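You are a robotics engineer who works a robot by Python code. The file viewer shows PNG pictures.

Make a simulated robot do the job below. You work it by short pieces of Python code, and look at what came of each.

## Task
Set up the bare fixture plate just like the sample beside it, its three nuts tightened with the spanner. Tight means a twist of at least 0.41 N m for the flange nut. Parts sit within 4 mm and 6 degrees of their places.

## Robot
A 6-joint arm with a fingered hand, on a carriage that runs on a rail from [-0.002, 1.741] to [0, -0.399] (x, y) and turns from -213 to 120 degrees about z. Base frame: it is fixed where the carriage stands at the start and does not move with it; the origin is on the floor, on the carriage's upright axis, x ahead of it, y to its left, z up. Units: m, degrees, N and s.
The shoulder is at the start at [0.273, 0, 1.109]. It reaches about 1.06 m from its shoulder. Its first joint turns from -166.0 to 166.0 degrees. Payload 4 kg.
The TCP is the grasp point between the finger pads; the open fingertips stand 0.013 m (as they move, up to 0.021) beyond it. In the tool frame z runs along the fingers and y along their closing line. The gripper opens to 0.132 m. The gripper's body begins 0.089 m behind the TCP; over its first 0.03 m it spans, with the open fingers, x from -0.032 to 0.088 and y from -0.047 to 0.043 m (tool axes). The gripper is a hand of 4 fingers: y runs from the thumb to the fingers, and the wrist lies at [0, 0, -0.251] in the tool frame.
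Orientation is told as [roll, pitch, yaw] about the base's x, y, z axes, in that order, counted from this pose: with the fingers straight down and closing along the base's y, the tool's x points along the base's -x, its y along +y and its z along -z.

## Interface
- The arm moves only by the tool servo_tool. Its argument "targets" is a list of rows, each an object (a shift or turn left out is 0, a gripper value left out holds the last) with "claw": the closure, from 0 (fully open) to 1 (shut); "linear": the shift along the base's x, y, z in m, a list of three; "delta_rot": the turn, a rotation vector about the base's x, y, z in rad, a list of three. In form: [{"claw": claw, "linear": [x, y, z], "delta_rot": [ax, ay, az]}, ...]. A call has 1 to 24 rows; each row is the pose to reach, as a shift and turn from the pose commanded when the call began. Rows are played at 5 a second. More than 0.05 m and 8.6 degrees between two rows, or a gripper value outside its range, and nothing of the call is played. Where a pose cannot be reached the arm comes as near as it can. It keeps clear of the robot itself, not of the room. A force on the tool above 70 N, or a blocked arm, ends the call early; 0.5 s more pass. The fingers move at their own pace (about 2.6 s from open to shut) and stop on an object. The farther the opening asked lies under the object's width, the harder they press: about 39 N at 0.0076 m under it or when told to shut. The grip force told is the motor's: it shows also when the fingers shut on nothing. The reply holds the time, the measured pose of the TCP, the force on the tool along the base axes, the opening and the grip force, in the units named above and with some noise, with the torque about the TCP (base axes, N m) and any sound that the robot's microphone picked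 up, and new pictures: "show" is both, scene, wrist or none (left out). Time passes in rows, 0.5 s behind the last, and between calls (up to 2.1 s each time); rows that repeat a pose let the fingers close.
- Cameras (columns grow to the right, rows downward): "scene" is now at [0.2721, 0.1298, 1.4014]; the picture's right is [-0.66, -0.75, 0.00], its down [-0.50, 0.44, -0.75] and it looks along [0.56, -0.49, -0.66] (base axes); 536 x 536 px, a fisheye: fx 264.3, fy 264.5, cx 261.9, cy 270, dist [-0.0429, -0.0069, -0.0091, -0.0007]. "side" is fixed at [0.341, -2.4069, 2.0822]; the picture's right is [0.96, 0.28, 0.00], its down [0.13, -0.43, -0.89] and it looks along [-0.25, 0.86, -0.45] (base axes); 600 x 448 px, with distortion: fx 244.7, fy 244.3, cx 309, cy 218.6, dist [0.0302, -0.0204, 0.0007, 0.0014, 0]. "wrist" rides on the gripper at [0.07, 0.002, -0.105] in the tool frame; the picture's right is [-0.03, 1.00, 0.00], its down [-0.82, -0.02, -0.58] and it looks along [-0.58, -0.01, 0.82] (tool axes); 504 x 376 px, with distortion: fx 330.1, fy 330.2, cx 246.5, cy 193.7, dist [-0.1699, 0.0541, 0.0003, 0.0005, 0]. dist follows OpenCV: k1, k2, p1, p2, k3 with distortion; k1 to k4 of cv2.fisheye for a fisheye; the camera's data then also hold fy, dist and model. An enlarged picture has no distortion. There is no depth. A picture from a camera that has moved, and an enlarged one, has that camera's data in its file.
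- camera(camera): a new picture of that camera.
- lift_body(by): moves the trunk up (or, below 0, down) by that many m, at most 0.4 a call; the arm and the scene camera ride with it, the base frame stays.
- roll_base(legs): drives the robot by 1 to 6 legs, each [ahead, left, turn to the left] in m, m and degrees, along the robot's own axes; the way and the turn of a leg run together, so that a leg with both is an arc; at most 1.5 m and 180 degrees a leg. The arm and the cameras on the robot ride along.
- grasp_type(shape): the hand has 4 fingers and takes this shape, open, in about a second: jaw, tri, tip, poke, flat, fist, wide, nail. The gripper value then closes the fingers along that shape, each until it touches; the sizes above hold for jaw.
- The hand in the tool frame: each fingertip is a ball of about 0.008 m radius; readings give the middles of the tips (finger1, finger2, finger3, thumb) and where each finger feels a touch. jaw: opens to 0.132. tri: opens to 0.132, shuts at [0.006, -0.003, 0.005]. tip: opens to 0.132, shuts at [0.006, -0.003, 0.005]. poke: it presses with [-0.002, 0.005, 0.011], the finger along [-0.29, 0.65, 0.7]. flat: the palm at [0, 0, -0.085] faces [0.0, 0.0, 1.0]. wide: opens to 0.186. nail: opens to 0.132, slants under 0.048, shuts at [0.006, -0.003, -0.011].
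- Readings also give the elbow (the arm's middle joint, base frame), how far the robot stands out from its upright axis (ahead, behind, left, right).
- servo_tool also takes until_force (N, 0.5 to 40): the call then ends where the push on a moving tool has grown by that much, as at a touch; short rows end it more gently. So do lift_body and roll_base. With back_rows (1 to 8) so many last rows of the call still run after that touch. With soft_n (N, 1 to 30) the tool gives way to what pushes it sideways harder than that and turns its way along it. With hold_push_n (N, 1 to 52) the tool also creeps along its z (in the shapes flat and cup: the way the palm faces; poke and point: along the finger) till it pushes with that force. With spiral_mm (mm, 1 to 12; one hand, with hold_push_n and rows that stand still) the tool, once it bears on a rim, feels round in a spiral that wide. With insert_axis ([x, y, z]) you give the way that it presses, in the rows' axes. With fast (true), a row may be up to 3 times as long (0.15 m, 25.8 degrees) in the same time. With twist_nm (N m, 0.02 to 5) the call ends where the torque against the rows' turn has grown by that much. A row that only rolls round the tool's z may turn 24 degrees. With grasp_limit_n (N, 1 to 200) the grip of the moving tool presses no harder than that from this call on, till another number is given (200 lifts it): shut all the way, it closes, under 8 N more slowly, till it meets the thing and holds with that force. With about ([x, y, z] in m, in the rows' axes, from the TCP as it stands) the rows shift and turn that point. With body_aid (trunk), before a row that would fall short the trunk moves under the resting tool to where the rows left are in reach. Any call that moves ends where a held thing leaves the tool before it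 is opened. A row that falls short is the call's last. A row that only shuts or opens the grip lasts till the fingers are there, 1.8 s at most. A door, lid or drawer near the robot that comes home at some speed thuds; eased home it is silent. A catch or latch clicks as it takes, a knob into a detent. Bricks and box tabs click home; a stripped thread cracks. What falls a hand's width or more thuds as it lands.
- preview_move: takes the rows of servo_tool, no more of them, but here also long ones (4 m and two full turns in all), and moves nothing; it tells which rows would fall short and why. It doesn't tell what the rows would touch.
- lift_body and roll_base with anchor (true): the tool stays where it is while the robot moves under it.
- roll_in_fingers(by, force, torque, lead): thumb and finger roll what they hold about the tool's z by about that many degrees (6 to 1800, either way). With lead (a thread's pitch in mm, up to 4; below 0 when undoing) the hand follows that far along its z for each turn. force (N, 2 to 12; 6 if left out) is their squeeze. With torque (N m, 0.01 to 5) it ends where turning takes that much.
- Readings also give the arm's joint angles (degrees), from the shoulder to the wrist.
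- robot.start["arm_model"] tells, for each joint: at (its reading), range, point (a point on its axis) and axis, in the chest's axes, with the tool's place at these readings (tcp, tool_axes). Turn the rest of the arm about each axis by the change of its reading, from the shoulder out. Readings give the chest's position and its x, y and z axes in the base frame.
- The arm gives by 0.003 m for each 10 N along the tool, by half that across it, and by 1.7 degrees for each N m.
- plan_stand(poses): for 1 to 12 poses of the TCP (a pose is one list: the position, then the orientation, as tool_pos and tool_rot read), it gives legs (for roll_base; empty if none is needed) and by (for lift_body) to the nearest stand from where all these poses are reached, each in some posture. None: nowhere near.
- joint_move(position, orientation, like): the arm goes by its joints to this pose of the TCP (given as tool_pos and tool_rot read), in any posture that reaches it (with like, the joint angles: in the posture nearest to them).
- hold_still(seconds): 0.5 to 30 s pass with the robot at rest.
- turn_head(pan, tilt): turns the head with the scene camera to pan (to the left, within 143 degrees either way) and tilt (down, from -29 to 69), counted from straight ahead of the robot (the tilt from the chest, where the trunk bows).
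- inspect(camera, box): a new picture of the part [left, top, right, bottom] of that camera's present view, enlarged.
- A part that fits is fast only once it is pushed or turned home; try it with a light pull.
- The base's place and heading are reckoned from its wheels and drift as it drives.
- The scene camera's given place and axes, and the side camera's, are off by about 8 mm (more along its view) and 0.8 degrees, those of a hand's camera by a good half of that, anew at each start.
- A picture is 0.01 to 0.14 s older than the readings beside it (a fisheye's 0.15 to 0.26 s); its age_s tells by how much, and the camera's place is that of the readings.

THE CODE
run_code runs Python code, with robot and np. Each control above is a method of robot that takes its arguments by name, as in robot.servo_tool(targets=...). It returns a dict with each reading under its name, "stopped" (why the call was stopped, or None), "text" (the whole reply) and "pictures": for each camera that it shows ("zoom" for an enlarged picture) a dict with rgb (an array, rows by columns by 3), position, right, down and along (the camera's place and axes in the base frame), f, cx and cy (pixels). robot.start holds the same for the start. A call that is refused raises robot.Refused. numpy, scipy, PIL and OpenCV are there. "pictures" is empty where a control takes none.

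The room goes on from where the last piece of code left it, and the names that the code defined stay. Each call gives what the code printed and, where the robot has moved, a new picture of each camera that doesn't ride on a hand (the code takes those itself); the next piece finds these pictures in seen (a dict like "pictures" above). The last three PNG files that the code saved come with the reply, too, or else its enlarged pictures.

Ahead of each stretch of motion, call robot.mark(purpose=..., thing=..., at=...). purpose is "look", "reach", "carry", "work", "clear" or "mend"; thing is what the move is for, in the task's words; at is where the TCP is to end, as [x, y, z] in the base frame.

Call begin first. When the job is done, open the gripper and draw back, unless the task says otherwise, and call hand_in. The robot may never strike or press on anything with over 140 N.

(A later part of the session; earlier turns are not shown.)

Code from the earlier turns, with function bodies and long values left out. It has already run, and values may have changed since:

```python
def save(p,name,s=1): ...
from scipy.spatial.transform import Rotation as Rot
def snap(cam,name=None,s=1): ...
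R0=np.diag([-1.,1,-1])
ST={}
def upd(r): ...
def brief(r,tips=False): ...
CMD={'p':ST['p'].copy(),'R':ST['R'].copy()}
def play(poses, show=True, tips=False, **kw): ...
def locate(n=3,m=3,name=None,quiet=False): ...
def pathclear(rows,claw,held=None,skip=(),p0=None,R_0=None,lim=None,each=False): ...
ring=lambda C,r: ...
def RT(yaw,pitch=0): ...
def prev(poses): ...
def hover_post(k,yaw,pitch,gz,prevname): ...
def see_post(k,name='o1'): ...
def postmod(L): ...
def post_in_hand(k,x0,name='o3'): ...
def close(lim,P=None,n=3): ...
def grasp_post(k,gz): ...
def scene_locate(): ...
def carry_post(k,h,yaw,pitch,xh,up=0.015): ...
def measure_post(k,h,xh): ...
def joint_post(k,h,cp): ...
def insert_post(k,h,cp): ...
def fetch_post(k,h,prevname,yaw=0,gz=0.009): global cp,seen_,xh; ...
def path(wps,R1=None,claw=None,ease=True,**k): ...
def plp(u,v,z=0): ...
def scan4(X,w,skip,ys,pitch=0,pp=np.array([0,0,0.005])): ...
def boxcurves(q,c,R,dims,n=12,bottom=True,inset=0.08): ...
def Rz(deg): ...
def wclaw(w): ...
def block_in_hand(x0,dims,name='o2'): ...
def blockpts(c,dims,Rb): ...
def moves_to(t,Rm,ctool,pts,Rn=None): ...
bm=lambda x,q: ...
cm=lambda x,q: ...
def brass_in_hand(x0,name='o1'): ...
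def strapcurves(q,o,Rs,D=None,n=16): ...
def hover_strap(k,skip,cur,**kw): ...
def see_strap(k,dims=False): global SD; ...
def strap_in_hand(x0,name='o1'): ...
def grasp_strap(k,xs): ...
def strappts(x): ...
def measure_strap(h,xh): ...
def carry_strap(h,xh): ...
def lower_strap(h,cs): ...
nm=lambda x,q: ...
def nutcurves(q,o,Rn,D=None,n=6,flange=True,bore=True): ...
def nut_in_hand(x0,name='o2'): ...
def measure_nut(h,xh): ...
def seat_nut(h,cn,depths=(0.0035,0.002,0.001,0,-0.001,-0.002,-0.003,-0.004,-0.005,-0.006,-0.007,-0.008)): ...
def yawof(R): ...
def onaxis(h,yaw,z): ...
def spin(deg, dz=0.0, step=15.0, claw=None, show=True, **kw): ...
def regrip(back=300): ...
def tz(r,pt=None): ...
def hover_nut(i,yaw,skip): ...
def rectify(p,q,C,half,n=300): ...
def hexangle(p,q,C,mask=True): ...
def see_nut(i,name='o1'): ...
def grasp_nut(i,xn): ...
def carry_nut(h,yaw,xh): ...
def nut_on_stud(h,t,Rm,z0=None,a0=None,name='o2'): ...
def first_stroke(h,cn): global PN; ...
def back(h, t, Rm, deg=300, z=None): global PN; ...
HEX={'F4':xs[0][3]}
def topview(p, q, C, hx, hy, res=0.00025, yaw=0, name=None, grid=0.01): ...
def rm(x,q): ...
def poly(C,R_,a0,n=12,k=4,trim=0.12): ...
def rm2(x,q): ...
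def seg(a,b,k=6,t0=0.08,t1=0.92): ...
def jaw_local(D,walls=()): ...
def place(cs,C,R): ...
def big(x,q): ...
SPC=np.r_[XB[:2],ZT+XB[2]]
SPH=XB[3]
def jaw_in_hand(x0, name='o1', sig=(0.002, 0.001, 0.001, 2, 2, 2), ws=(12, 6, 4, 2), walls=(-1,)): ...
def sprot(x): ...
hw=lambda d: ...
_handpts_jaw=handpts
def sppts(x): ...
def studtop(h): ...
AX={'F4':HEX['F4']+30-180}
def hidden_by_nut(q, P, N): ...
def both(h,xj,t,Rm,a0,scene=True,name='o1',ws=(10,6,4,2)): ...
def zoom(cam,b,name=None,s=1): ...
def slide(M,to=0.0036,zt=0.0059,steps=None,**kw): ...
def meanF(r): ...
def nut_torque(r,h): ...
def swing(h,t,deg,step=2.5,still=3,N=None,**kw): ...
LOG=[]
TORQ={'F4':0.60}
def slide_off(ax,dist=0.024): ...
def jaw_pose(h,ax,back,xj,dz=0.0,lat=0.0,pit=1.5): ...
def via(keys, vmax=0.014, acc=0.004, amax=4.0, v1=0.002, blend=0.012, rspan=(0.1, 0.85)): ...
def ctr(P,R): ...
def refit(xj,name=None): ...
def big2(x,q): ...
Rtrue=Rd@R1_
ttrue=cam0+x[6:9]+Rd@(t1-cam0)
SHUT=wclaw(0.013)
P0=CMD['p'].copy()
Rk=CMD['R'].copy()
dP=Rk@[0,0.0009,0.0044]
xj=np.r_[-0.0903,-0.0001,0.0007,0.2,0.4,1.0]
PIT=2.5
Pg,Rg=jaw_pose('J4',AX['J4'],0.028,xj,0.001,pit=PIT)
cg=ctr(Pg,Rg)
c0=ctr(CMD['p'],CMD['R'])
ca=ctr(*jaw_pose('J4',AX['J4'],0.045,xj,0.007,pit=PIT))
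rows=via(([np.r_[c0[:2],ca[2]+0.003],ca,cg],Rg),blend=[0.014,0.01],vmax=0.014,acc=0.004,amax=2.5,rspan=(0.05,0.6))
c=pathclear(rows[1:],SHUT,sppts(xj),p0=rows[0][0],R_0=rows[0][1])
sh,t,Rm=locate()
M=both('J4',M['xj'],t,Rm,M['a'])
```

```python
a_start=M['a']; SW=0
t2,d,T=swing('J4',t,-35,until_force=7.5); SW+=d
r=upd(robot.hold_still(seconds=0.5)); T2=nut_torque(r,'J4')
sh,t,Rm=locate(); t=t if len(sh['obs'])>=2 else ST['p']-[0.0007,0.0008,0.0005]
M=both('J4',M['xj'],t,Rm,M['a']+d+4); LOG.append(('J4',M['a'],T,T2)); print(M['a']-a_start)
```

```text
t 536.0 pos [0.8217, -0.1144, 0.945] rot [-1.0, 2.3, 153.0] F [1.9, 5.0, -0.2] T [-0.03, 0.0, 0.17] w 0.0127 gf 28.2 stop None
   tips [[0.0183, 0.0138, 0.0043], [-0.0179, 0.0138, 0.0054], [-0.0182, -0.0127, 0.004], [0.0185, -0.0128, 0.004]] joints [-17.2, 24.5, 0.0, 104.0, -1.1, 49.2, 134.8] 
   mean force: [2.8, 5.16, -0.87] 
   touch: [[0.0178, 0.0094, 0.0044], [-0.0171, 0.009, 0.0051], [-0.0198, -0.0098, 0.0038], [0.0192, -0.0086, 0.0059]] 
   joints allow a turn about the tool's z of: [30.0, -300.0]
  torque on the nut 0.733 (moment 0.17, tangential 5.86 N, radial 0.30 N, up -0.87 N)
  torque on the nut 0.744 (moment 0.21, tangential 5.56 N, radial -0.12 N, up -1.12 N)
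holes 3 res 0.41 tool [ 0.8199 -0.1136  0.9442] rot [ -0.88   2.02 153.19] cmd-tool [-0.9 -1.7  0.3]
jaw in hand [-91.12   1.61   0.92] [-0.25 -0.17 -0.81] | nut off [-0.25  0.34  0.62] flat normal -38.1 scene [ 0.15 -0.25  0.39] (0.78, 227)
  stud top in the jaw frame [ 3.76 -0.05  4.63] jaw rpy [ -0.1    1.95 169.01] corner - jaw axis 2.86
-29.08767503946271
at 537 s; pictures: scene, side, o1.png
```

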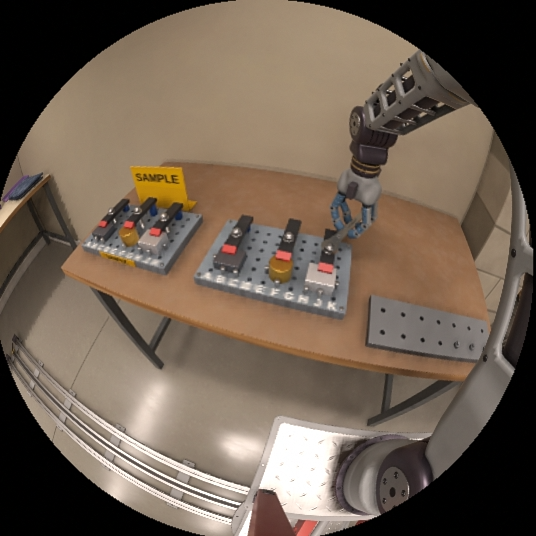

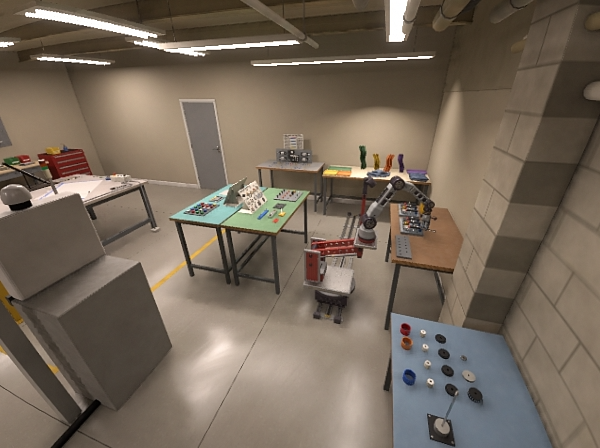

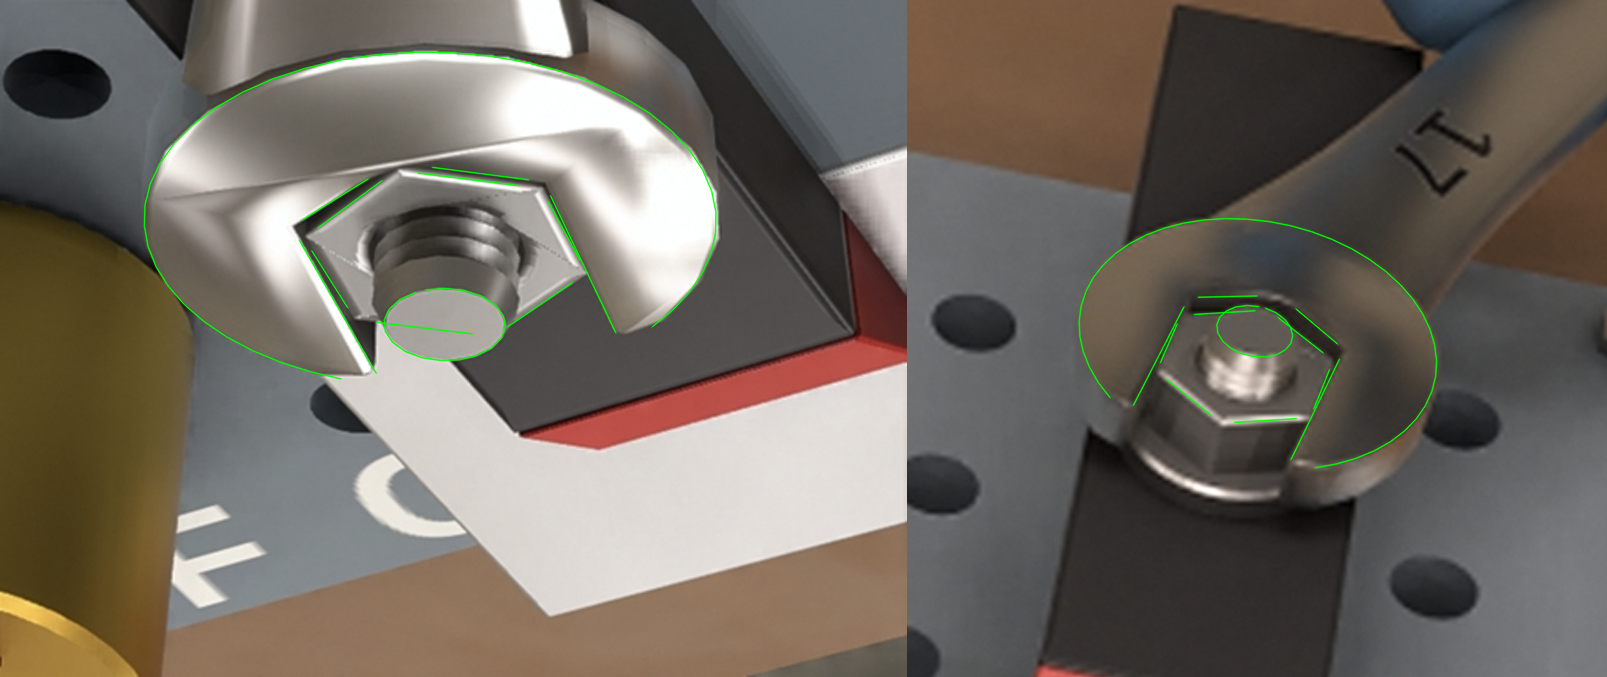

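```python
TORQ['J4']=0.74; HEX['J4']=M['a']; axo=HEX['J4']+30-180
robot.mark(purpose='clear',thing='flange nut',at=list(t+Rz(axo)@[-0.024,0,0]))
t2,d,T=swing('J4',t,5.0,step=2.0,still=1); assert abs(T)<0.15
xj=np.r_[-0.0911,0.0007,0.0009,0,-0.2,0.1]
CMD['p']=ST['p']-[0.001,0.0004,0.0006]; CMD['R']=ST['R'].copy(); c0=ctr(CMD['p'],CMD['R']); o=Rz(axo)@[-1.,0,0]
AX['B4']=HEX['B4']+30-180
for dd in range(0,41,10):
    P_,R_=jaw_pose('B4',AX['B4']-dd,0.0036,xj,dz=0.0006,pit=PIT); c=pathclear([(P_,R_,None)],SHUT,sppts(xj),skip=('nutB4','hexB4','studB4'),p0=P_,R_0=R_); print(dd,sorted((v,k) for k,v in c.items())[:3])
Pg,Rg=jaw_pose('B4',AX['B4'],0.028,xj,0.0012,pit=PIT); cg=ctr(Pg,Rg); ca=ctr(*jaw_pose('B4',AX['B4'],0.046,xj,0.007,pit=PIT))
r1=[(CMD['p']+o*d,CMD['R'].copy(),None) for d in(0.001,0.0035,0.0075,0.013,0.0195)]
c1=c0+o*0.0195; zc=0.963
r2=path([c0+o*0.04,np.r_[0.790,-0.06,zc],np.r_[0.790,0.085,zc],ca,cg],Rg,vmax=0.022,acc=0.005,amax=4.5,blend=[0.012,0.015,0.03,0.01],rspan=(0.08,0.8),v0=0.007,v1=0.002,p0=c1)
r2=[(p-R@xj[:3],R,None) for p,R,_ in r2]
c=pathclear(r2,SHUT,sppts(xj),p0=r1[-1][0],R_0=r1[-1][1]); print(len(r1+r2),sorted((v,k) for k,v in c.items())[:6]); print(prev([(a,b) for a,b,_ in (r1+r2)[:24]]))
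```

```text
t 537.8 pos [0.8229, -0.1089, 0.9465] rot [-0.8, 1.9, 157.7] F [0.8, -0.6, -0.6] T [0.0, -0.01, -0.02] w 0.0126 gf 28.3 stop None
   tips [[0.0183, 0.0138, 0.0043], [-0.0179, 0.0138, 0.0054], [-0.0173, -0.0141, 0.004], [0.0188, -0.0114, 0.005]] joints [-17.6, 25.2, 0.0, 102.8, -0.9, 49.9, 130.5] 
   touch: [[0.0174, 0.0099, 0.0043], [-0.0176, 0.0089, 0.005], [-0.0195, -0.009, 0.0057], [0.0193, -0.008, 0.0045]] 
   joints allow a turn about the tool's z of: [40.0, -300.0]
  torque on the nut -0.044 (moment -0.02, tangential -0.25 N, radial 0.97 N, up -0.60 N)
0 [(3.4, 'strapB4'), (16.2, 'postshort'), (26.1, 'dark')]
10 [(3.5, 'strapB4'), (15.6, 'postshort'), (26.9, 'dark')]
20 [(3.4, 'strapB4'), (16.9, 'postshort'), (27.9, 'dark')]
30 [(3.9, 'strapB4'), (16.0, 'postshort'), (29.3, 'dark')]
40 [(3.8, 'strapB4'), (16.9, 'postshort'), (28.7, 'dark')]
23 [(2.5, 'hexJ4'), (4.9, 'nutJ4'), (5.9, 'strapB4'), (6.0, 'hexB4'), (6.0, 'nutB4'), (6.9, 'strapJ4')]
every row is in reach
at 538 s; pictures: scene, side
```

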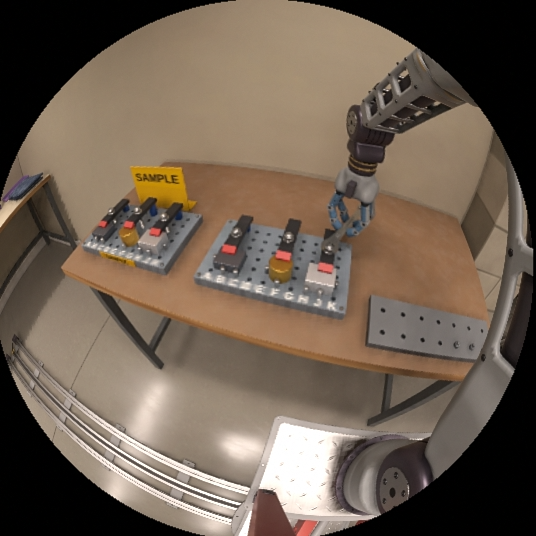

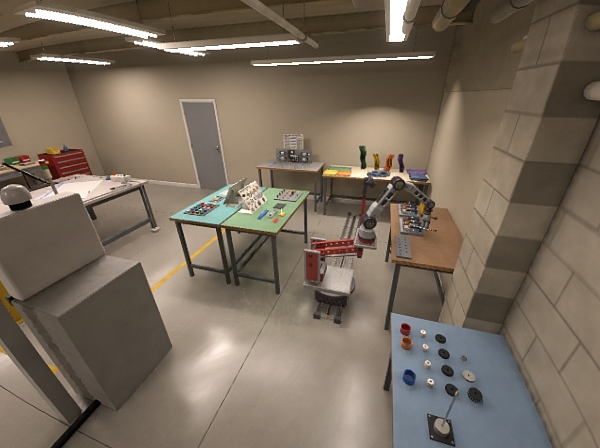

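```python
robot.mark(purpose='carry',thing='spanner',at=list(jaw_pose('B4',AX['B4'],0.0036,xj,dz=0.0006,pit=PIT)[0]))
play(r1+r2,tips=True)
robot.hold_still(seconds=0.5)
sh,t,Rm=locate(); t=t if len(sh['obs'])>=2 else ST['p']-[0.0007,0.0008,0.0005]
M=both('B4',xj,t,Rm,HEX['B4'],ws=(16,10,6,4,2))
```

```text
t 542.8 pos [0.8467, 0.1818, 0.9369] rot [-0.6, 3.1, -161.8] F [-0.2, 0.5, -1.4] T [-0.02, 0.01, 0.02] w 0.0123 gf 28.1 stop None
   tips [[0.0183, 0.0138, 0.0043], [-0.0179, 0.0138, 0.0054], [-0.0185, -0.0133, 0.0053], [0.0188, -0.0114, 0.005]] joints [-40.0, 45.7, 0.0, 67.2, -0.7, 64.1, 112.2] 
   touch: [[0.018, 0.0094, 0.0044], [-0.0183, 0.0091, 0.0057], [-0.0192, -0.0095, 0.0034], [0.0173, -0.0079, 0.0054]] 
   joints allow a turn about the tool's z of: [60.0, -280.0]
holes 5 res 0.23 tool [0.8448 0.1809 0.9365] rot [  -0.5     2.94 -161.92] cmd-tool [-0.6 -0.3  1.6]
jaw in hand [-90.8    0.91   0.72] [-0.41 -0.45  0.08] | nut off [-0.39 -0.14  0.78] flat normal 3.5 scene [ 0.07 -0.02  0.23] (0.74, 216)
  stud top in the jaw frame [29.32 -0.46  5.73] jaw rpy [   0.55    2.43 -146.98] corner - jaw axis 0.48
at 543 s; pictures: scene, side, o1.png
```

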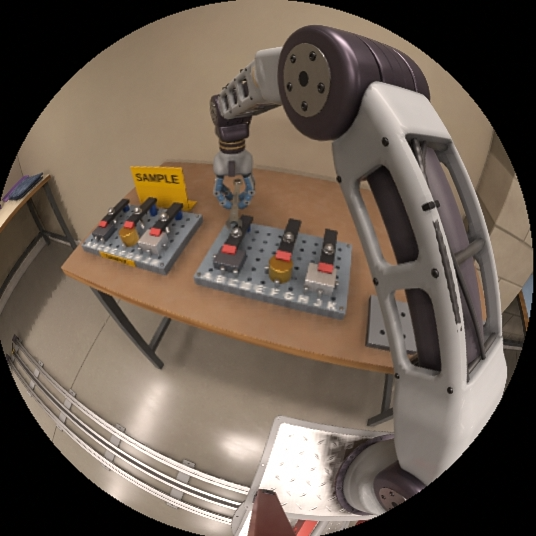

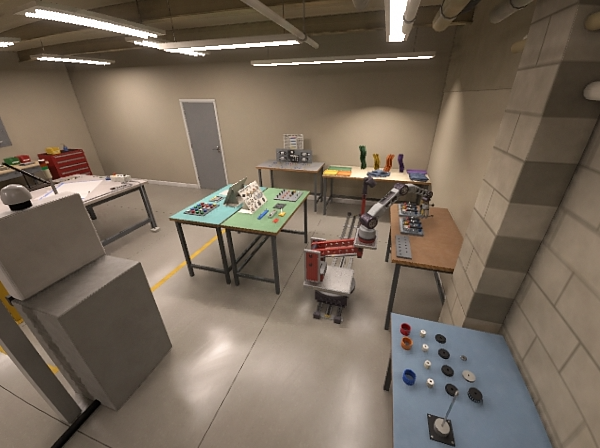

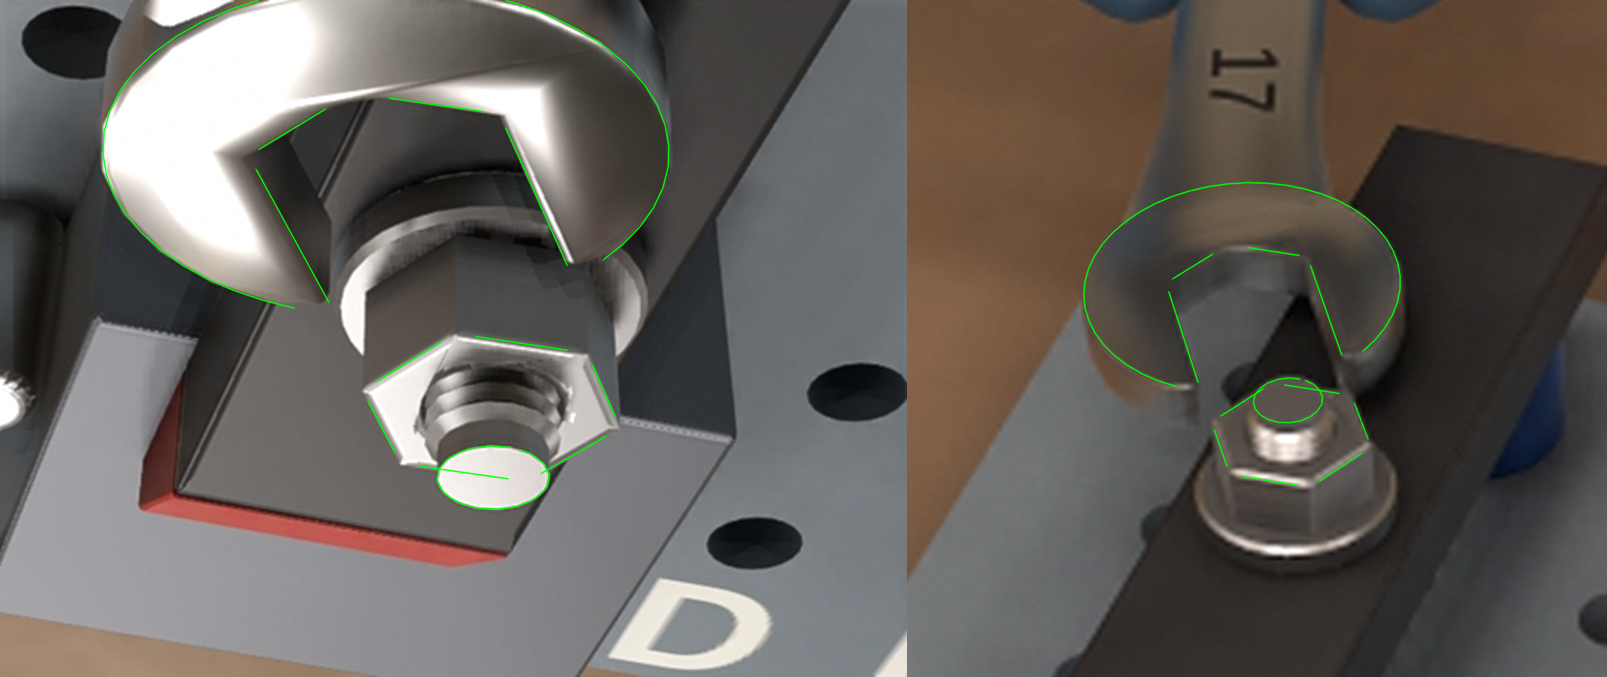

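```python
robot.mark(purpose='work',thing='flange nut',at=list(jaw_pose('B4',AX['B4'],0.0036,M['xj'],pit=PIT)[0]))
r=slide(M,zt=0.0044)
robot.hold_still(seconds=0.5)
sh,t,Rm=locate(); t=t if len(sh['obs'])>=2 else ST['p']-[0.0012,0.0008,0.0005]
M=both('B4',M['xj'],t,Rm,M['a'])
```

```text
t 545.7 pos [0.8401, 0.1778, 0.9391] rot [-0.6, 3.1, -161.8] F [0.1, -0.9, -1.3] T [0.0, -0.05, 0.03] w 0.0123 gf 28.6 stop stopped in row 9: the force on the tool changed by as much as was asked; the commanded pose now lies on the row's line, as far along as the tool got
   tips [[0.0183, 0.0138, 0.0043], [-0.0179, 0.0138, 0.0054], [-0.0173, -0.0133, 0.0047], [0.0188, -0.0114, 0.005]] joints [-40.1, 44.4, 0.0, 69.3, -0.7, 63.2, 112.3] 
   touch: [[0.0174, 0.01, 0.0035], [-0.0185, 0.0084, 0.0046], [-0.0189, -0.0086, 0.0044], [0.0184, -0.0077, 0.0045]] 
   joints allow a turn about the tool's z of: [60.0, -280.0] 
   stopped in row 9: the force on the tool changed by as much as was asked; the commanded pose now lies on the row's line, as far along as the tool got
holes 6 res 0.22 tool [0.8379 0.1771 0.9382] rot [  -0.56    2.92 -161.91] cmd-tool [2.2 0.7 0.9]
jaw in hand [-90.85   1.13   0.78] [-0.43 -0.43 -0.1 ] | nut off [-0.24 -0.18  0.81] flat normal 3.3 scene [-0.09  0.03  0.13] (0.74, 222)
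  stud top in the jaw frame [21.34 -0.07  4.07] jaw rpy [   0.53    2.44 -146.79] corner - jaw axis 0.14
at 546 s; pictures: scene, side, o1.png
```

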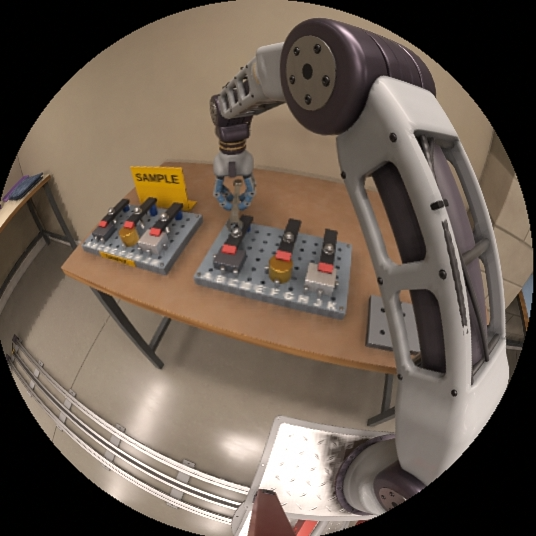

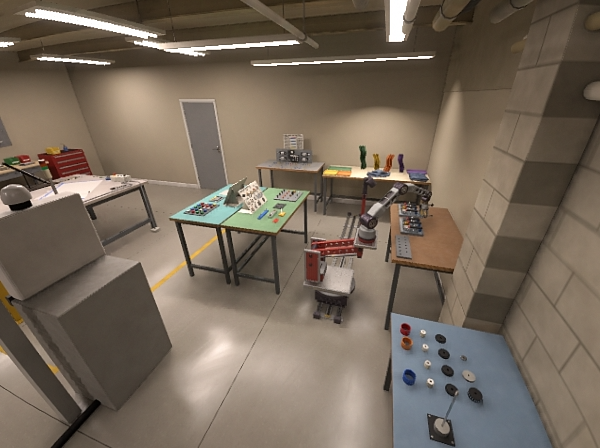

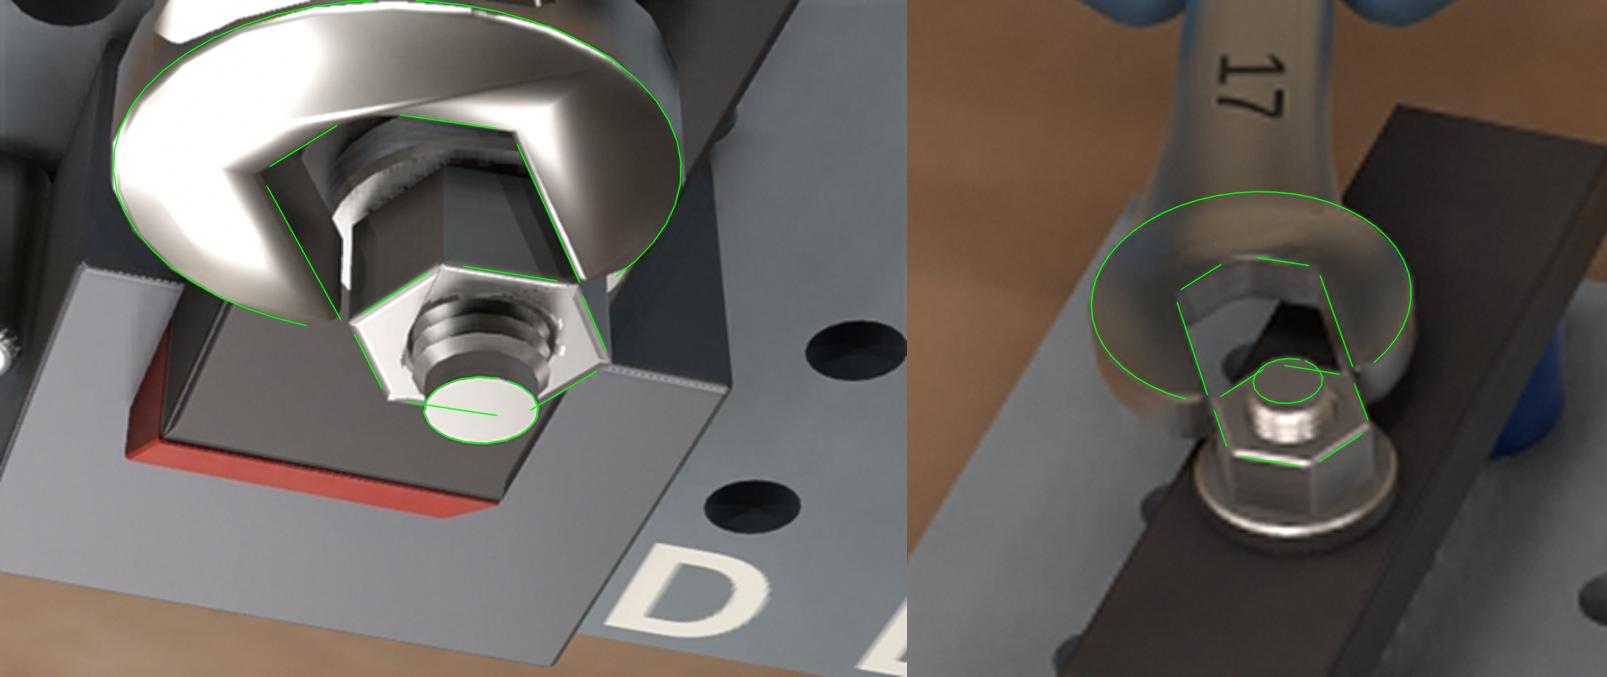

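```python
r=slide(M,zt=0.0043,steps=[0.0207,0.020,0.019,0.0175,0.015,0.012,0.009,0.006,0.0042,0.0036])
robot.hold_still(seconds=0.5)
sh,t,Rm=locate(); t=t if len(sh['obs'])>=2 else ST['p']-[0.0018,0.0008,0.0007]
M=both('B4',M['xj'],t,Rm,M['a'])
```

```text
t 548.3 pos [0.8242, 0.1689, 0.9387] rot [-0.6, 3.1, -161.8] F [0.3, 0.4, -2.2] T [0.0, 0.0, 0.02] w 0.0125 gf 27.7 stop None
   tips [[0.0183, 0.0138, 0.0043], [-0.0179, 0.0138, 0.0054], [-0.0173, -0.0133, 0.0047], [0.0188, -0.0114, 0.005]] joints [-40.3, 41.9, 0.0, 74.2, -0.7, 60.8, 112.5] 
   touch: [[0.0187, 0.0099, 0.0038], [-0.0181, 0.0088, 0.0064], [-0.0185, -0.0095, 0.0044], [0.0195, -0.0081, 0.0052]] 
   joints allow a turn about the tool's z of: [60.0, -280.0]
holes 6 res 0.2 tool [0.8234 0.1674 0.9381] rot [  -0.54    2.94 -161.94] cmd-tool [1.8 0.8 0.8]
jaw in hand [-91.15   0.96   1.05] [-0.26 -0.1   0.1 ] | nut off [-0.33 -0.2   0.74] flat normal 2.8 scene [0.08 0.04 0.22] (0.68, 225)
  stud top in the jaw frame [ 3.71 -0.06  4.42] jaw rpy [   0.46    2.82 -147.02] corner - jaw axis -0.21
at 549 s; pictures: scene, side, o1.png
```

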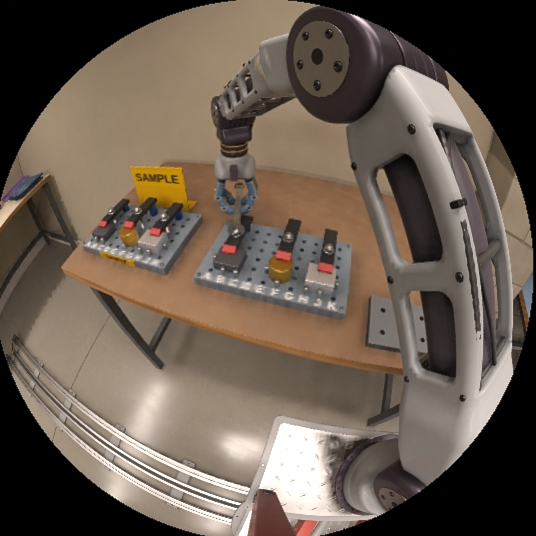

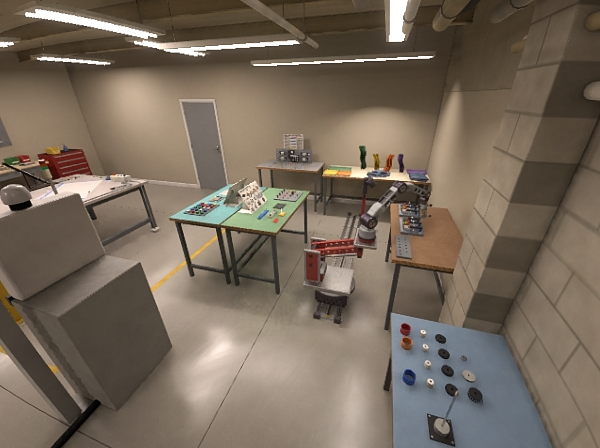

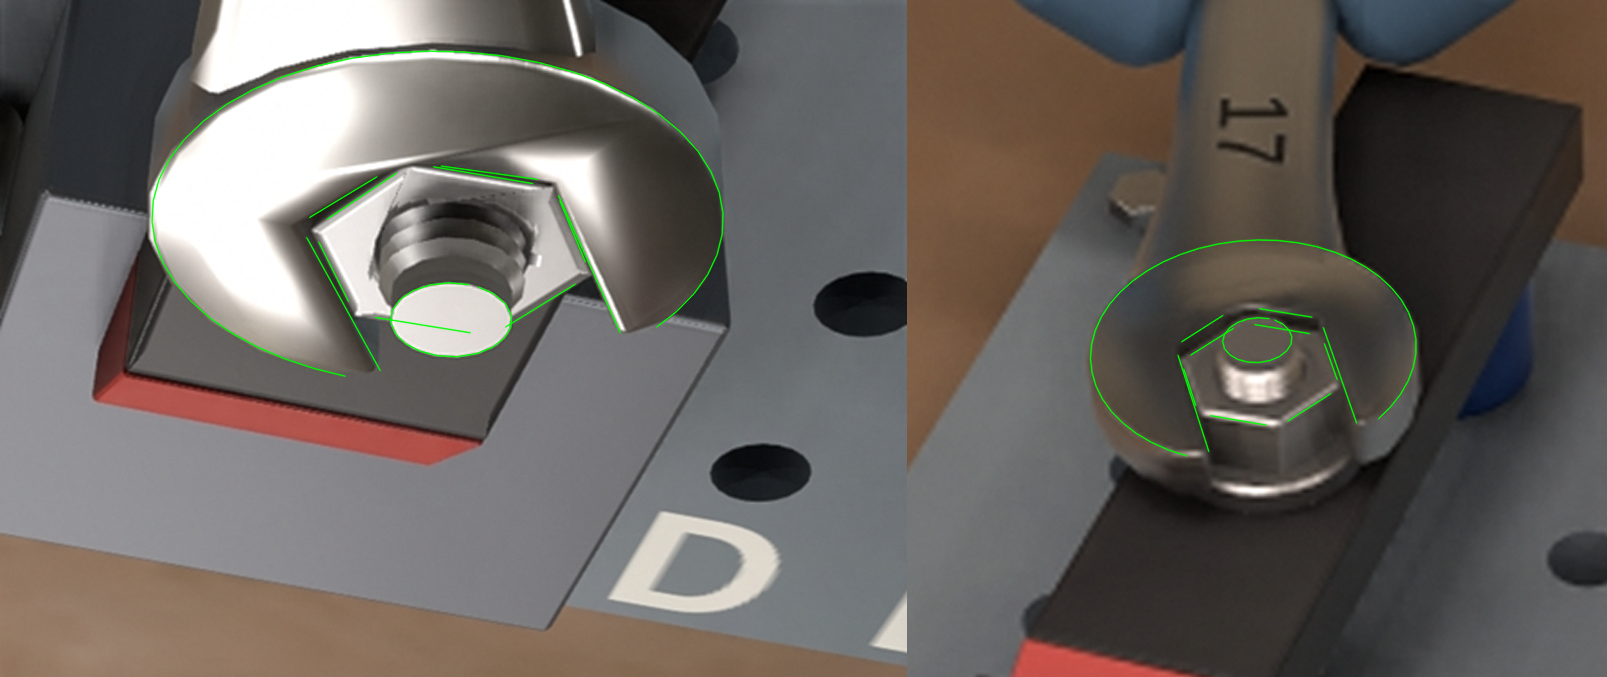

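```python
a_start=M['a']
t2,d,T=swing('B4',t,-40,until_force=6.5)
r=upd(robot.hold_still(seconds=0.5)); T2=nut_torque(r,'B4')
sh,t,Rm=locate(); t=t if len(sh['obs'])>=2 else ST['p']-[0.0012,0.0008,0.0007]
M=both('B4',M['xj'],t,Rm,M['a']+d+4.5); LOG.append(('B4',M['a'],T,T2)); print(d,M['a']-a_start)
```

```text
t 553.0 pos [0.8243, 0.1057, 0.9385] rot [-0.7, 3.0, 158.5] F [3.4, 3.0, -1.5] T [0.04, -0.04, 0.21] w 0.0125 gf 28.0 stop None
   tips [[0.0183, 0.0138, 0.0043], [-0.0179, 0.0138, 0.0054], [-0.0173, -0.0133, 0.0047], [0.0187, -0.0133, 0.0054]] joints [-36.6, 37.1, 0.0, 83.1, -2.5, 57.7, 149.4] 
   mean force: [3.23, 3.3, -1.44] 
   touch: [[0.0179, 0.0089, 0.0035], [-0.0182, 0.0085, 0.0051], [-0.0188, -0.0091, 0.0052], [0.0188, -0.0081, 0.0057]] 
   joints allow a turn about the tool's z of: [20.0, -320.0]
  torque on the nut 0.606 (moment 0.21, tangential 4.18 N, radial 1.95 N, up -1.44 N)
  torque on the nut 0.583 (moment 0.18, tangential 4.26 N, radial 3.03 N, up -1.19 N)
holes 2 res 0.14 tool [0.8228 0.1045 0.9378] rot [ -0.61   2.71 158.4 ] cmd-tool [ 1.5 -0.8  1.1]
jaw in hand [-91.25   1.77   1.3 ] [ 0.25 -0.17 -0.63] | nut off [-0.49  0.33  0.81] flat normal -33.4 scene [ 0.29 -0.3   0.17] (0.75, 224)
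  stud top in the jaw frame [ 3.51 -0.05  4.69] jaw rpy [ -0.14   2.67 174.05] corner - jaw axis 2.6
-40 -36.12555033250686
at 554 s; pictures: scene, side, o1.png
```

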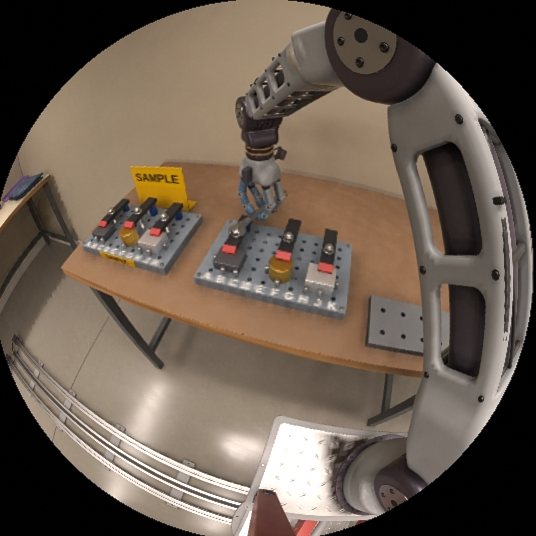

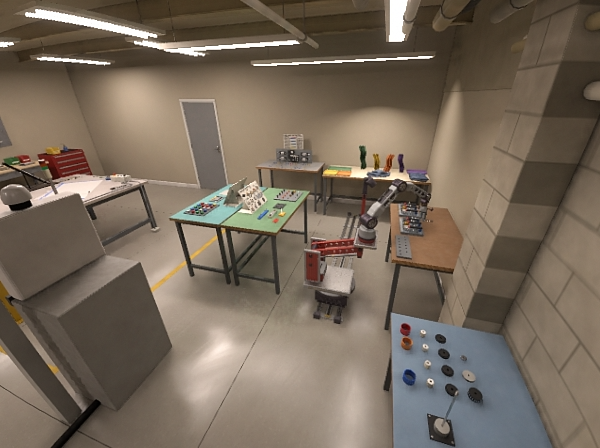

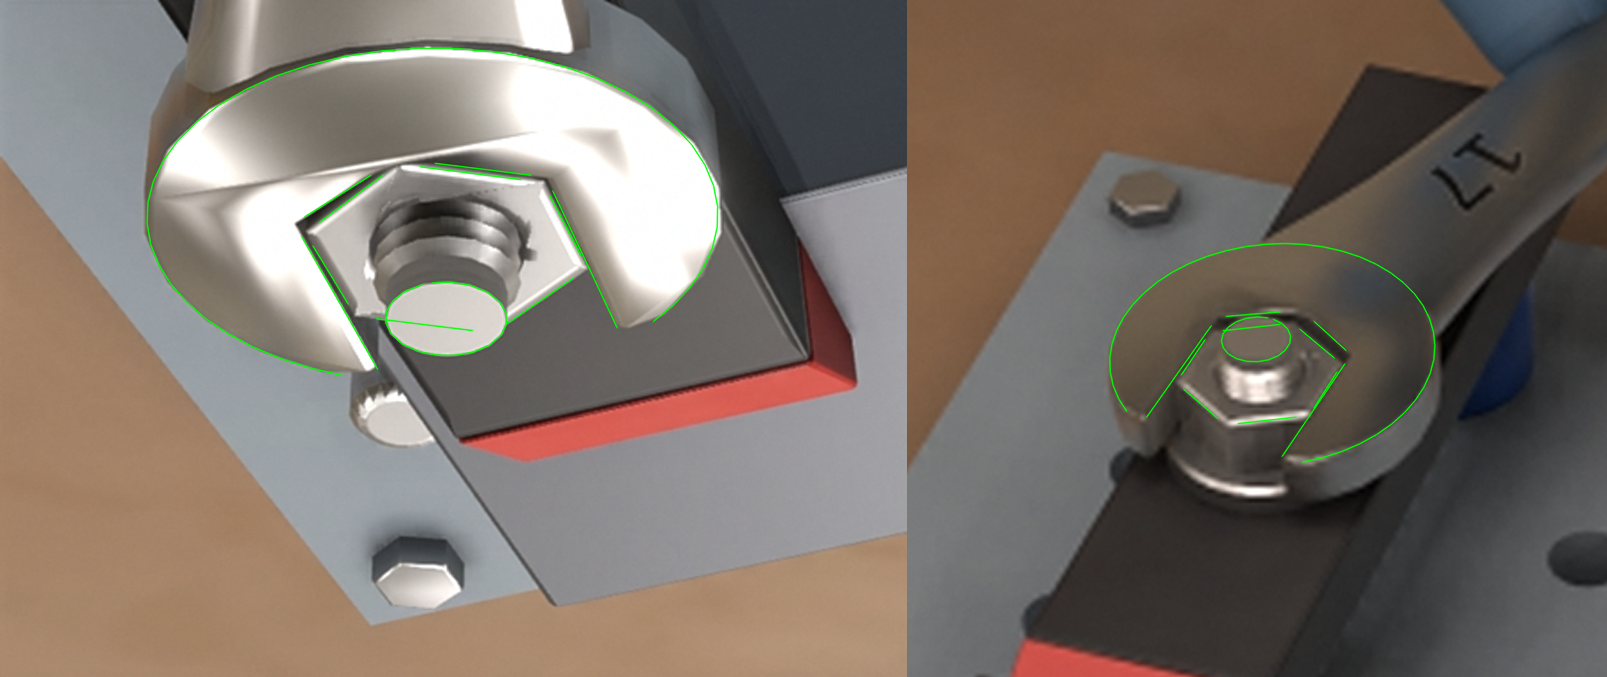

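```python
TORQ['B4']=0.60; HEX['B4']=M['a']; axo=HEX['B4']+30-180
robot.mark(purpose='clear',thing='flange nut',at=list(t+Rz(axo)@[-0.024,0,0]))
t2,d,T=swing('B4',t,4.2,step=2.0,still=1); assert abs(T)<0.17
xj=np.r_[-0.0911,0.0009,0.0010,0,-0.2,0.1]
CMD['p']=ST['p']-[0.0012,0.0006,0.0007]; CMD['R']=ST['R'].copy(); c0=ctr(CMD['p'],CMD['R']); o=Rz(axo)@[-1.,0,0]
Rg=Rz(SPH)@Rot.from_euler('y',0.55,degrees=True).as_matrix()@sprot(xj).T
Pg=SPC-Rg@xj[:3]; Pg[2]=0.8739-0.0006; print(Pg)
r1=[(CMD['p']+o*d,CMD['R'].copy(),None) for d in(0.001,0.0035,0.0075,0.013,0.0195)]; p1_=r1[-1][0]
r2=path([CMD['p']+o*0.042,np.r_[CMD['p'][:2]+o[:2]*0.06,0.957],np.r_[Pg[:2],0.957],Pg+[0,0,0.004]],Rg,vmax=0.02,acc=0.005,amax=8.0,blend=[0.012,0.012,0.03],rspan=(0.13,0.68),v0=0.007,v1=0.002,p0=p1_)
c=pathclear(r2,SHUT,sppts(xj),p0=r1[-1][0],R_0=r1[-1][1]); print(len(r1+r2),sorted((v,k) for k,v in c.items())[:7]); print(prev([(a,b) for a,b,_ in (r1+r2)[:24]]))
print([(round(p[2],3),round(yawof(R))) for p,R,_ in r2])
```

```text
t 554.8 pos [0.8262, 0.1119, 0.9388] rot [-0.6, 2.9, 162.6] F [2.5, 0.2, -0.6] T [0.02, -0.01, 0.01] w 0.0124 gf 28.7 stop None
   tips [[0.0183, 0.0138, 0.0043], [-0.0179, 0.0138, 0.0054], [-0.0176, -0.0122, 0.0051], [0.0196, -0.0125, 0.0052]] joints [-36.8, 37.7, 0.0, 81.9, -2.3, 58.2, 145.4] 
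   touch: [[0.0184, 0.0098, 0.0043], [-0.0183, 0.0094, 0.0051], [-0.019, -0.0094, 0.0039], [0.0188, -0.0081, 0.0049]] 
   joints allow a turn about the tool's z of: [20.0, -310.0]
  torque on the nut 0.091 (moment 0.01, tangential 0.86 N, radial 2.36 N, up -0.60 N)
[0.9011 0.121  0.8733]
27 [(3.3, 'hexB4'), (3.8, 'nutB4'), (5.0, 'table'), (5.3, 'strapB4'), (8.1, 'studB4'), (15.2, 'strapF4'), (18.6, 'postshort')]
every row is in reach
[(np.float64(0.938), 163), (np.float64(0.94), 165), (np.float64(0.943), 173), (np.float64(0.947), -179), (np.float64(0.95), -171), (np.float64(0.953), -163), (np.float64(0.955), -155), (np.float64(0.957), -147), (np.float64(0.957), -140), (np.float64(0.956), -132), (np.float64(0.953), -124), (np.float64(0.95), -116), (np.float64(0.946), -108), (np.float64(0.941), -100), (np.float64(0.936), -92), (np.float64(0.93), -85), (np.float64(0.923), -77), (np.float64(0.905), -76), (np.float64(0.891), -76), (np.float64(0.882), -76), (np.float64(0.878), -76), (np.float64(0.877), -76)]
at 555 s; pictures: scene, side
```

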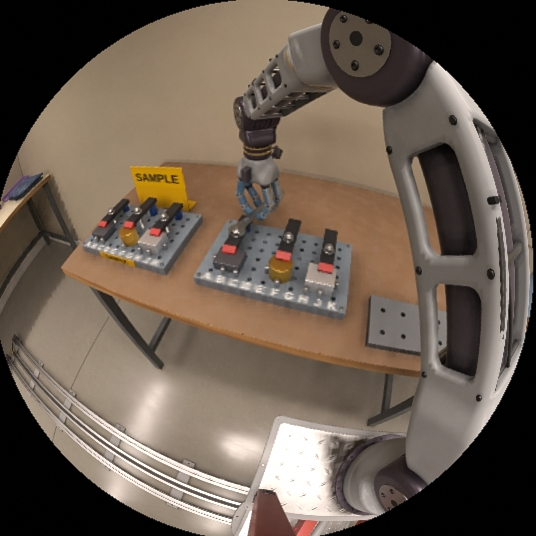

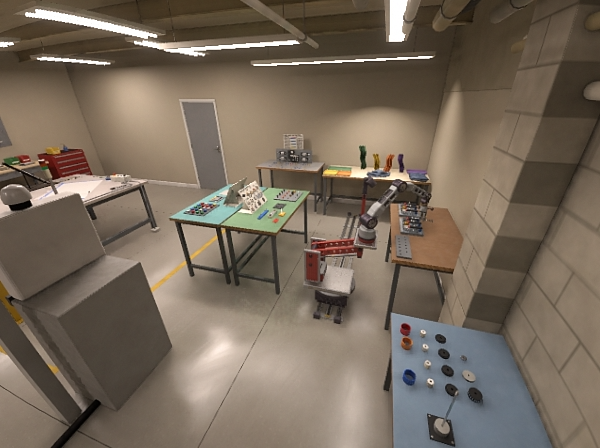

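```python
robot.mark(purpose='carry',thing='spanner',at=list(Pg))
P0=CMD['p'].copy(); R0k=CMD['R'].copy()
r1=[(P0+o*d,R0k,None) for d in(0.0015,0.005,0.011,0.019,0.028)]
r2=path([P0+o*0.05+[0,0,0.008],np.r_[Pg[:2],0.958],Pg+[0,0,0.022]],Rg,vmax=0.024,acc=0.007,amax=8.4,blend=[0.012,0.03],rspan=(0.03,0.86),v0=0.009,v1=0.003,p0=r1[-1][0])
c=pathclear(r2,SHUT,sppts(xj),p0=r1[-1][0],R_0=r1[-1][1]); print(len(r1+r2),sorted((v,k) for k,v in c.items())[:7]); print(prev([(a,b) for a,b,_ in (r1+r2)[:24]]))
assert len(r1+r2)<=24 and min(c.values())>5
play(r1+r2,tips=True)
r=play([(Pg+[0,0,d],Rg,None) for d in(0.018,0.013,0.008,0.005,0.003,0.0015,0,-0.001,-0.002,-0.003,-0.004)],until_force=3,tips=True)
xj,qual=jaw_in_hand(xj,sig=(.001,.001,.001,2,1,1))
```

```text
23 [(6.1, 'strapB4'), (8.8, 'nutB4'), (9.3, 'hexB4'), (14.1, 'studB4'), (15.6, 'strapF4'), (19.4, 'postshort'), (23.0, 'table')]
every row is in reach
t 559.9 pos [0.9022, 0.1214, 0.8963] rot [0.1, 0.9, -76.1] F [0.4, -0.5, -2.0] T [-0.02, -0.02, 0.0] w 0.0124 gf 28.0 stop None
   tips [[0.0183, 0.0138, 0.0043], [-0.0179, 0.0138, 0.0054], [-0.018, -0.0129, 0.0037], [0.0196, -0.0125, 0.0052]] joints [-32.8, 50.9, 0.0, 63.5, 0.9, 65.2, 18.7] 
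   touch: [[0.0179, 0.0098, 0.004], [-0.0183, 0.0093, 0.0053], [-0.0194, -0.0091, 0.0052], [0.0194, -0.0078, 0.0051]] 
   joints allow a turn about the tool's z of: [150.0, -190.0]
t 562.2 pos [0.9005, 0.1212, 0.8742] rot [0.1, 0.8, -76.2] F [-0.8, -0.2, 0.0] T [-0.04, -0.02, 0.02] w 0.0124 gf 28.1 stop stopped in row 9: the force on the tool changed by as much as was asked; the commanded pose now lies on the row's line, as far along as the tool got
   tips [[0.0183, 0.0142, 0.0047], [-0.0179, 0.0138, 0.0054], [-0.018, -0.0129, 0.0037], [0.0196, -0.0125, 0.0052]] joints [-32.8, 52.2, 0.0, 64.5, 0.8, 63.0, 18.7] 
   touch: [[0.0183, 0.0101, 0.0047], [-0.0181, 0.0086, 0.0052], [-0.0185, -0.0087, 0.0047], [0.0191, -0.0078, 0.0056]] 
   joints allow a turn about the tool's z of: [150.0, -190.0] 
   stopped in row 9: the force on the tool changed by as much as was asked; the commanded pose now lies on the row's line, as far along as the tool got
jaw in hand [-90.67   0.55   0.68] [-0.14 -0.17  0.63] (0.8, 87)
at 562 s; pictures: scene, side, o1.png
```

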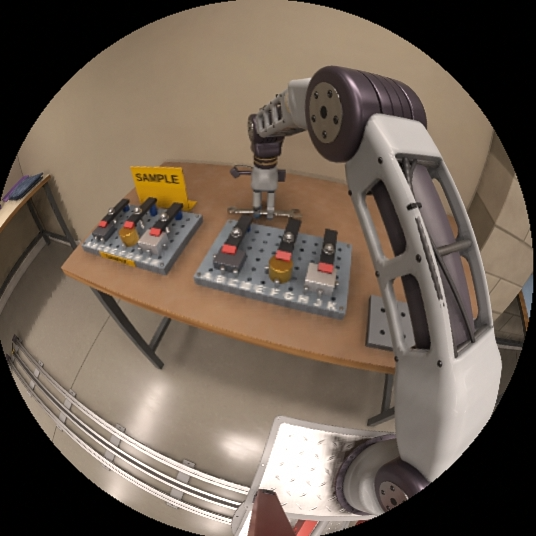

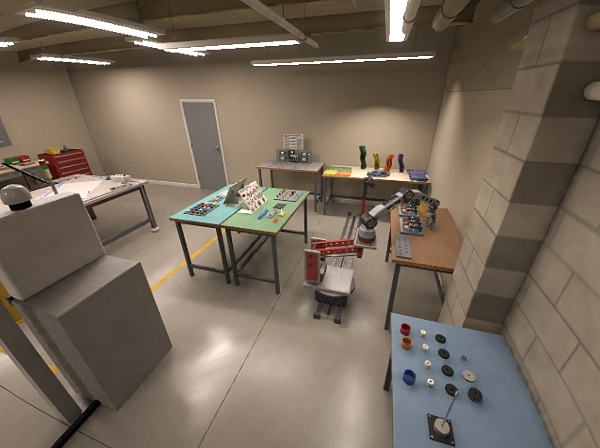

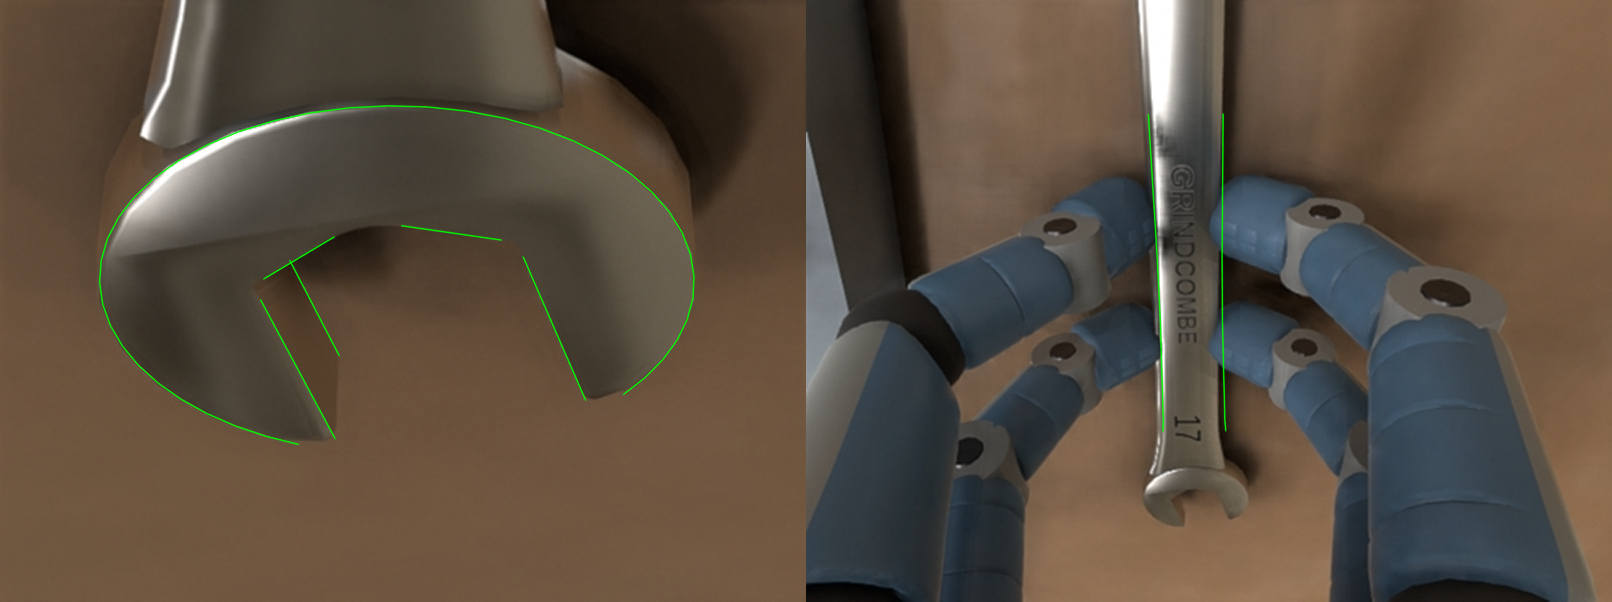

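```python
CMD['p']=ST['p']-[0.001,0.0004,0.0004]; CMD['R']=ST['R'].copy(); P0=CMD['p'].copy(); Rk=CMD['R'].copy()
PE=np.array([0.74,0.15,1.10])
robot.mark(purpose='clear',thing='spanner',at=list(PE))
play([(P0+[0,0,0.0003],Rk,wclaw(0.032))],tips=True)
rows=path([np.r_[P0[:2],1.02],PE],RT(-80),vmax=0.03,acc=0.006,blend=0.07,rspan=(0.3,1))
rows=[(p,R,0.0 if p[2]>0.97 else None) for p,R,_ in rows]; rows+= [rows[-1]]*3
print(len(rows),sorted((v,k) for k,v in pathclear([r for r in rows if r[2] is not None],0,p0=[r for r in rows if r[2] is not None][0][0]).items())[:3]); tx=prev([(a,b) for a,b,_ in rows]); print(tx); assert 'every row' in tx
play(rows,tips=True)
brief(upd(robot.hold_still(seconds=1.0)))
f=snap('wrist'); save(f,'o1.png',2)
ps=zoom('scene',[190,170,362,342]); save(ps,'o2.png',2); ps2=zoom('scene',[75,165,210,300]); save(ps2,'o3.png',2)
```

```text
t 563.9 pos [0.9006, 0.119, 0.8745] rot [0.1, 0.8, -76.2] F [-0.1, -0.2, 2.8] T [-0.05, 0.02, 0.02] w 0.0357 gf 0.1 stop None
   tips [[0.0181, 0.024, 0.0055], [-0.0176, 0.0291, 0.0052], [-0.0183, -0.0283, 0.0048], [0.0185, -0.0242, 0.0044]] joints [-32.8, 52.2, 0.0, 64.4, 0.8, 63.1, 18.7] 
   touch: [-, [-0.0226, 0.0283, 0.0149], [-0.0229, -0.0279, 0.0138], -] 
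   joints allow a turn about the tool's z of: [150.0, -190.0]
19 [(56.8, 'strapB4'), (65.6, 'strapF4'), (69.4, 'postshort')]
every row is in reach
t 567.9 pos [0.7401, 0.1504, 1.1006] rot [-0.1, 0.1, -79.9] F [0.3, -0.3, 0.0] T [-0.06, -0.03, -0.02] w 0.1316 gf 0.0 stop None
   tips [[0.0179, 0.0733, 0.0059], [-0.0188, 0.0738, 0.0051], [-0.0185, -0.0739, 0.0049], [0.0187, -0.074, 0.0046]] joints [-43.7, 27.5, 0.0, 74.0, 0.1, 78.5, 33.6] 
   mean force: [-0.07, 0.21, -0.07] 
   joints allow a turn about the tool's z of: [130.0, -200.0]
t 568.9 pos [0.7401, 0.1503, 1.1005] rot [-0.1, 0.1, -79.9] F [-0.5, 0.1, -0.3] T [0.02, -0.01, 0.04] w 0.1316 gf 0.0 stop None 
   mean force: [0.11, 0.12, 0.27]
at 569 s; pictures: scene, side, o1.png, o2.png, o3.png
```

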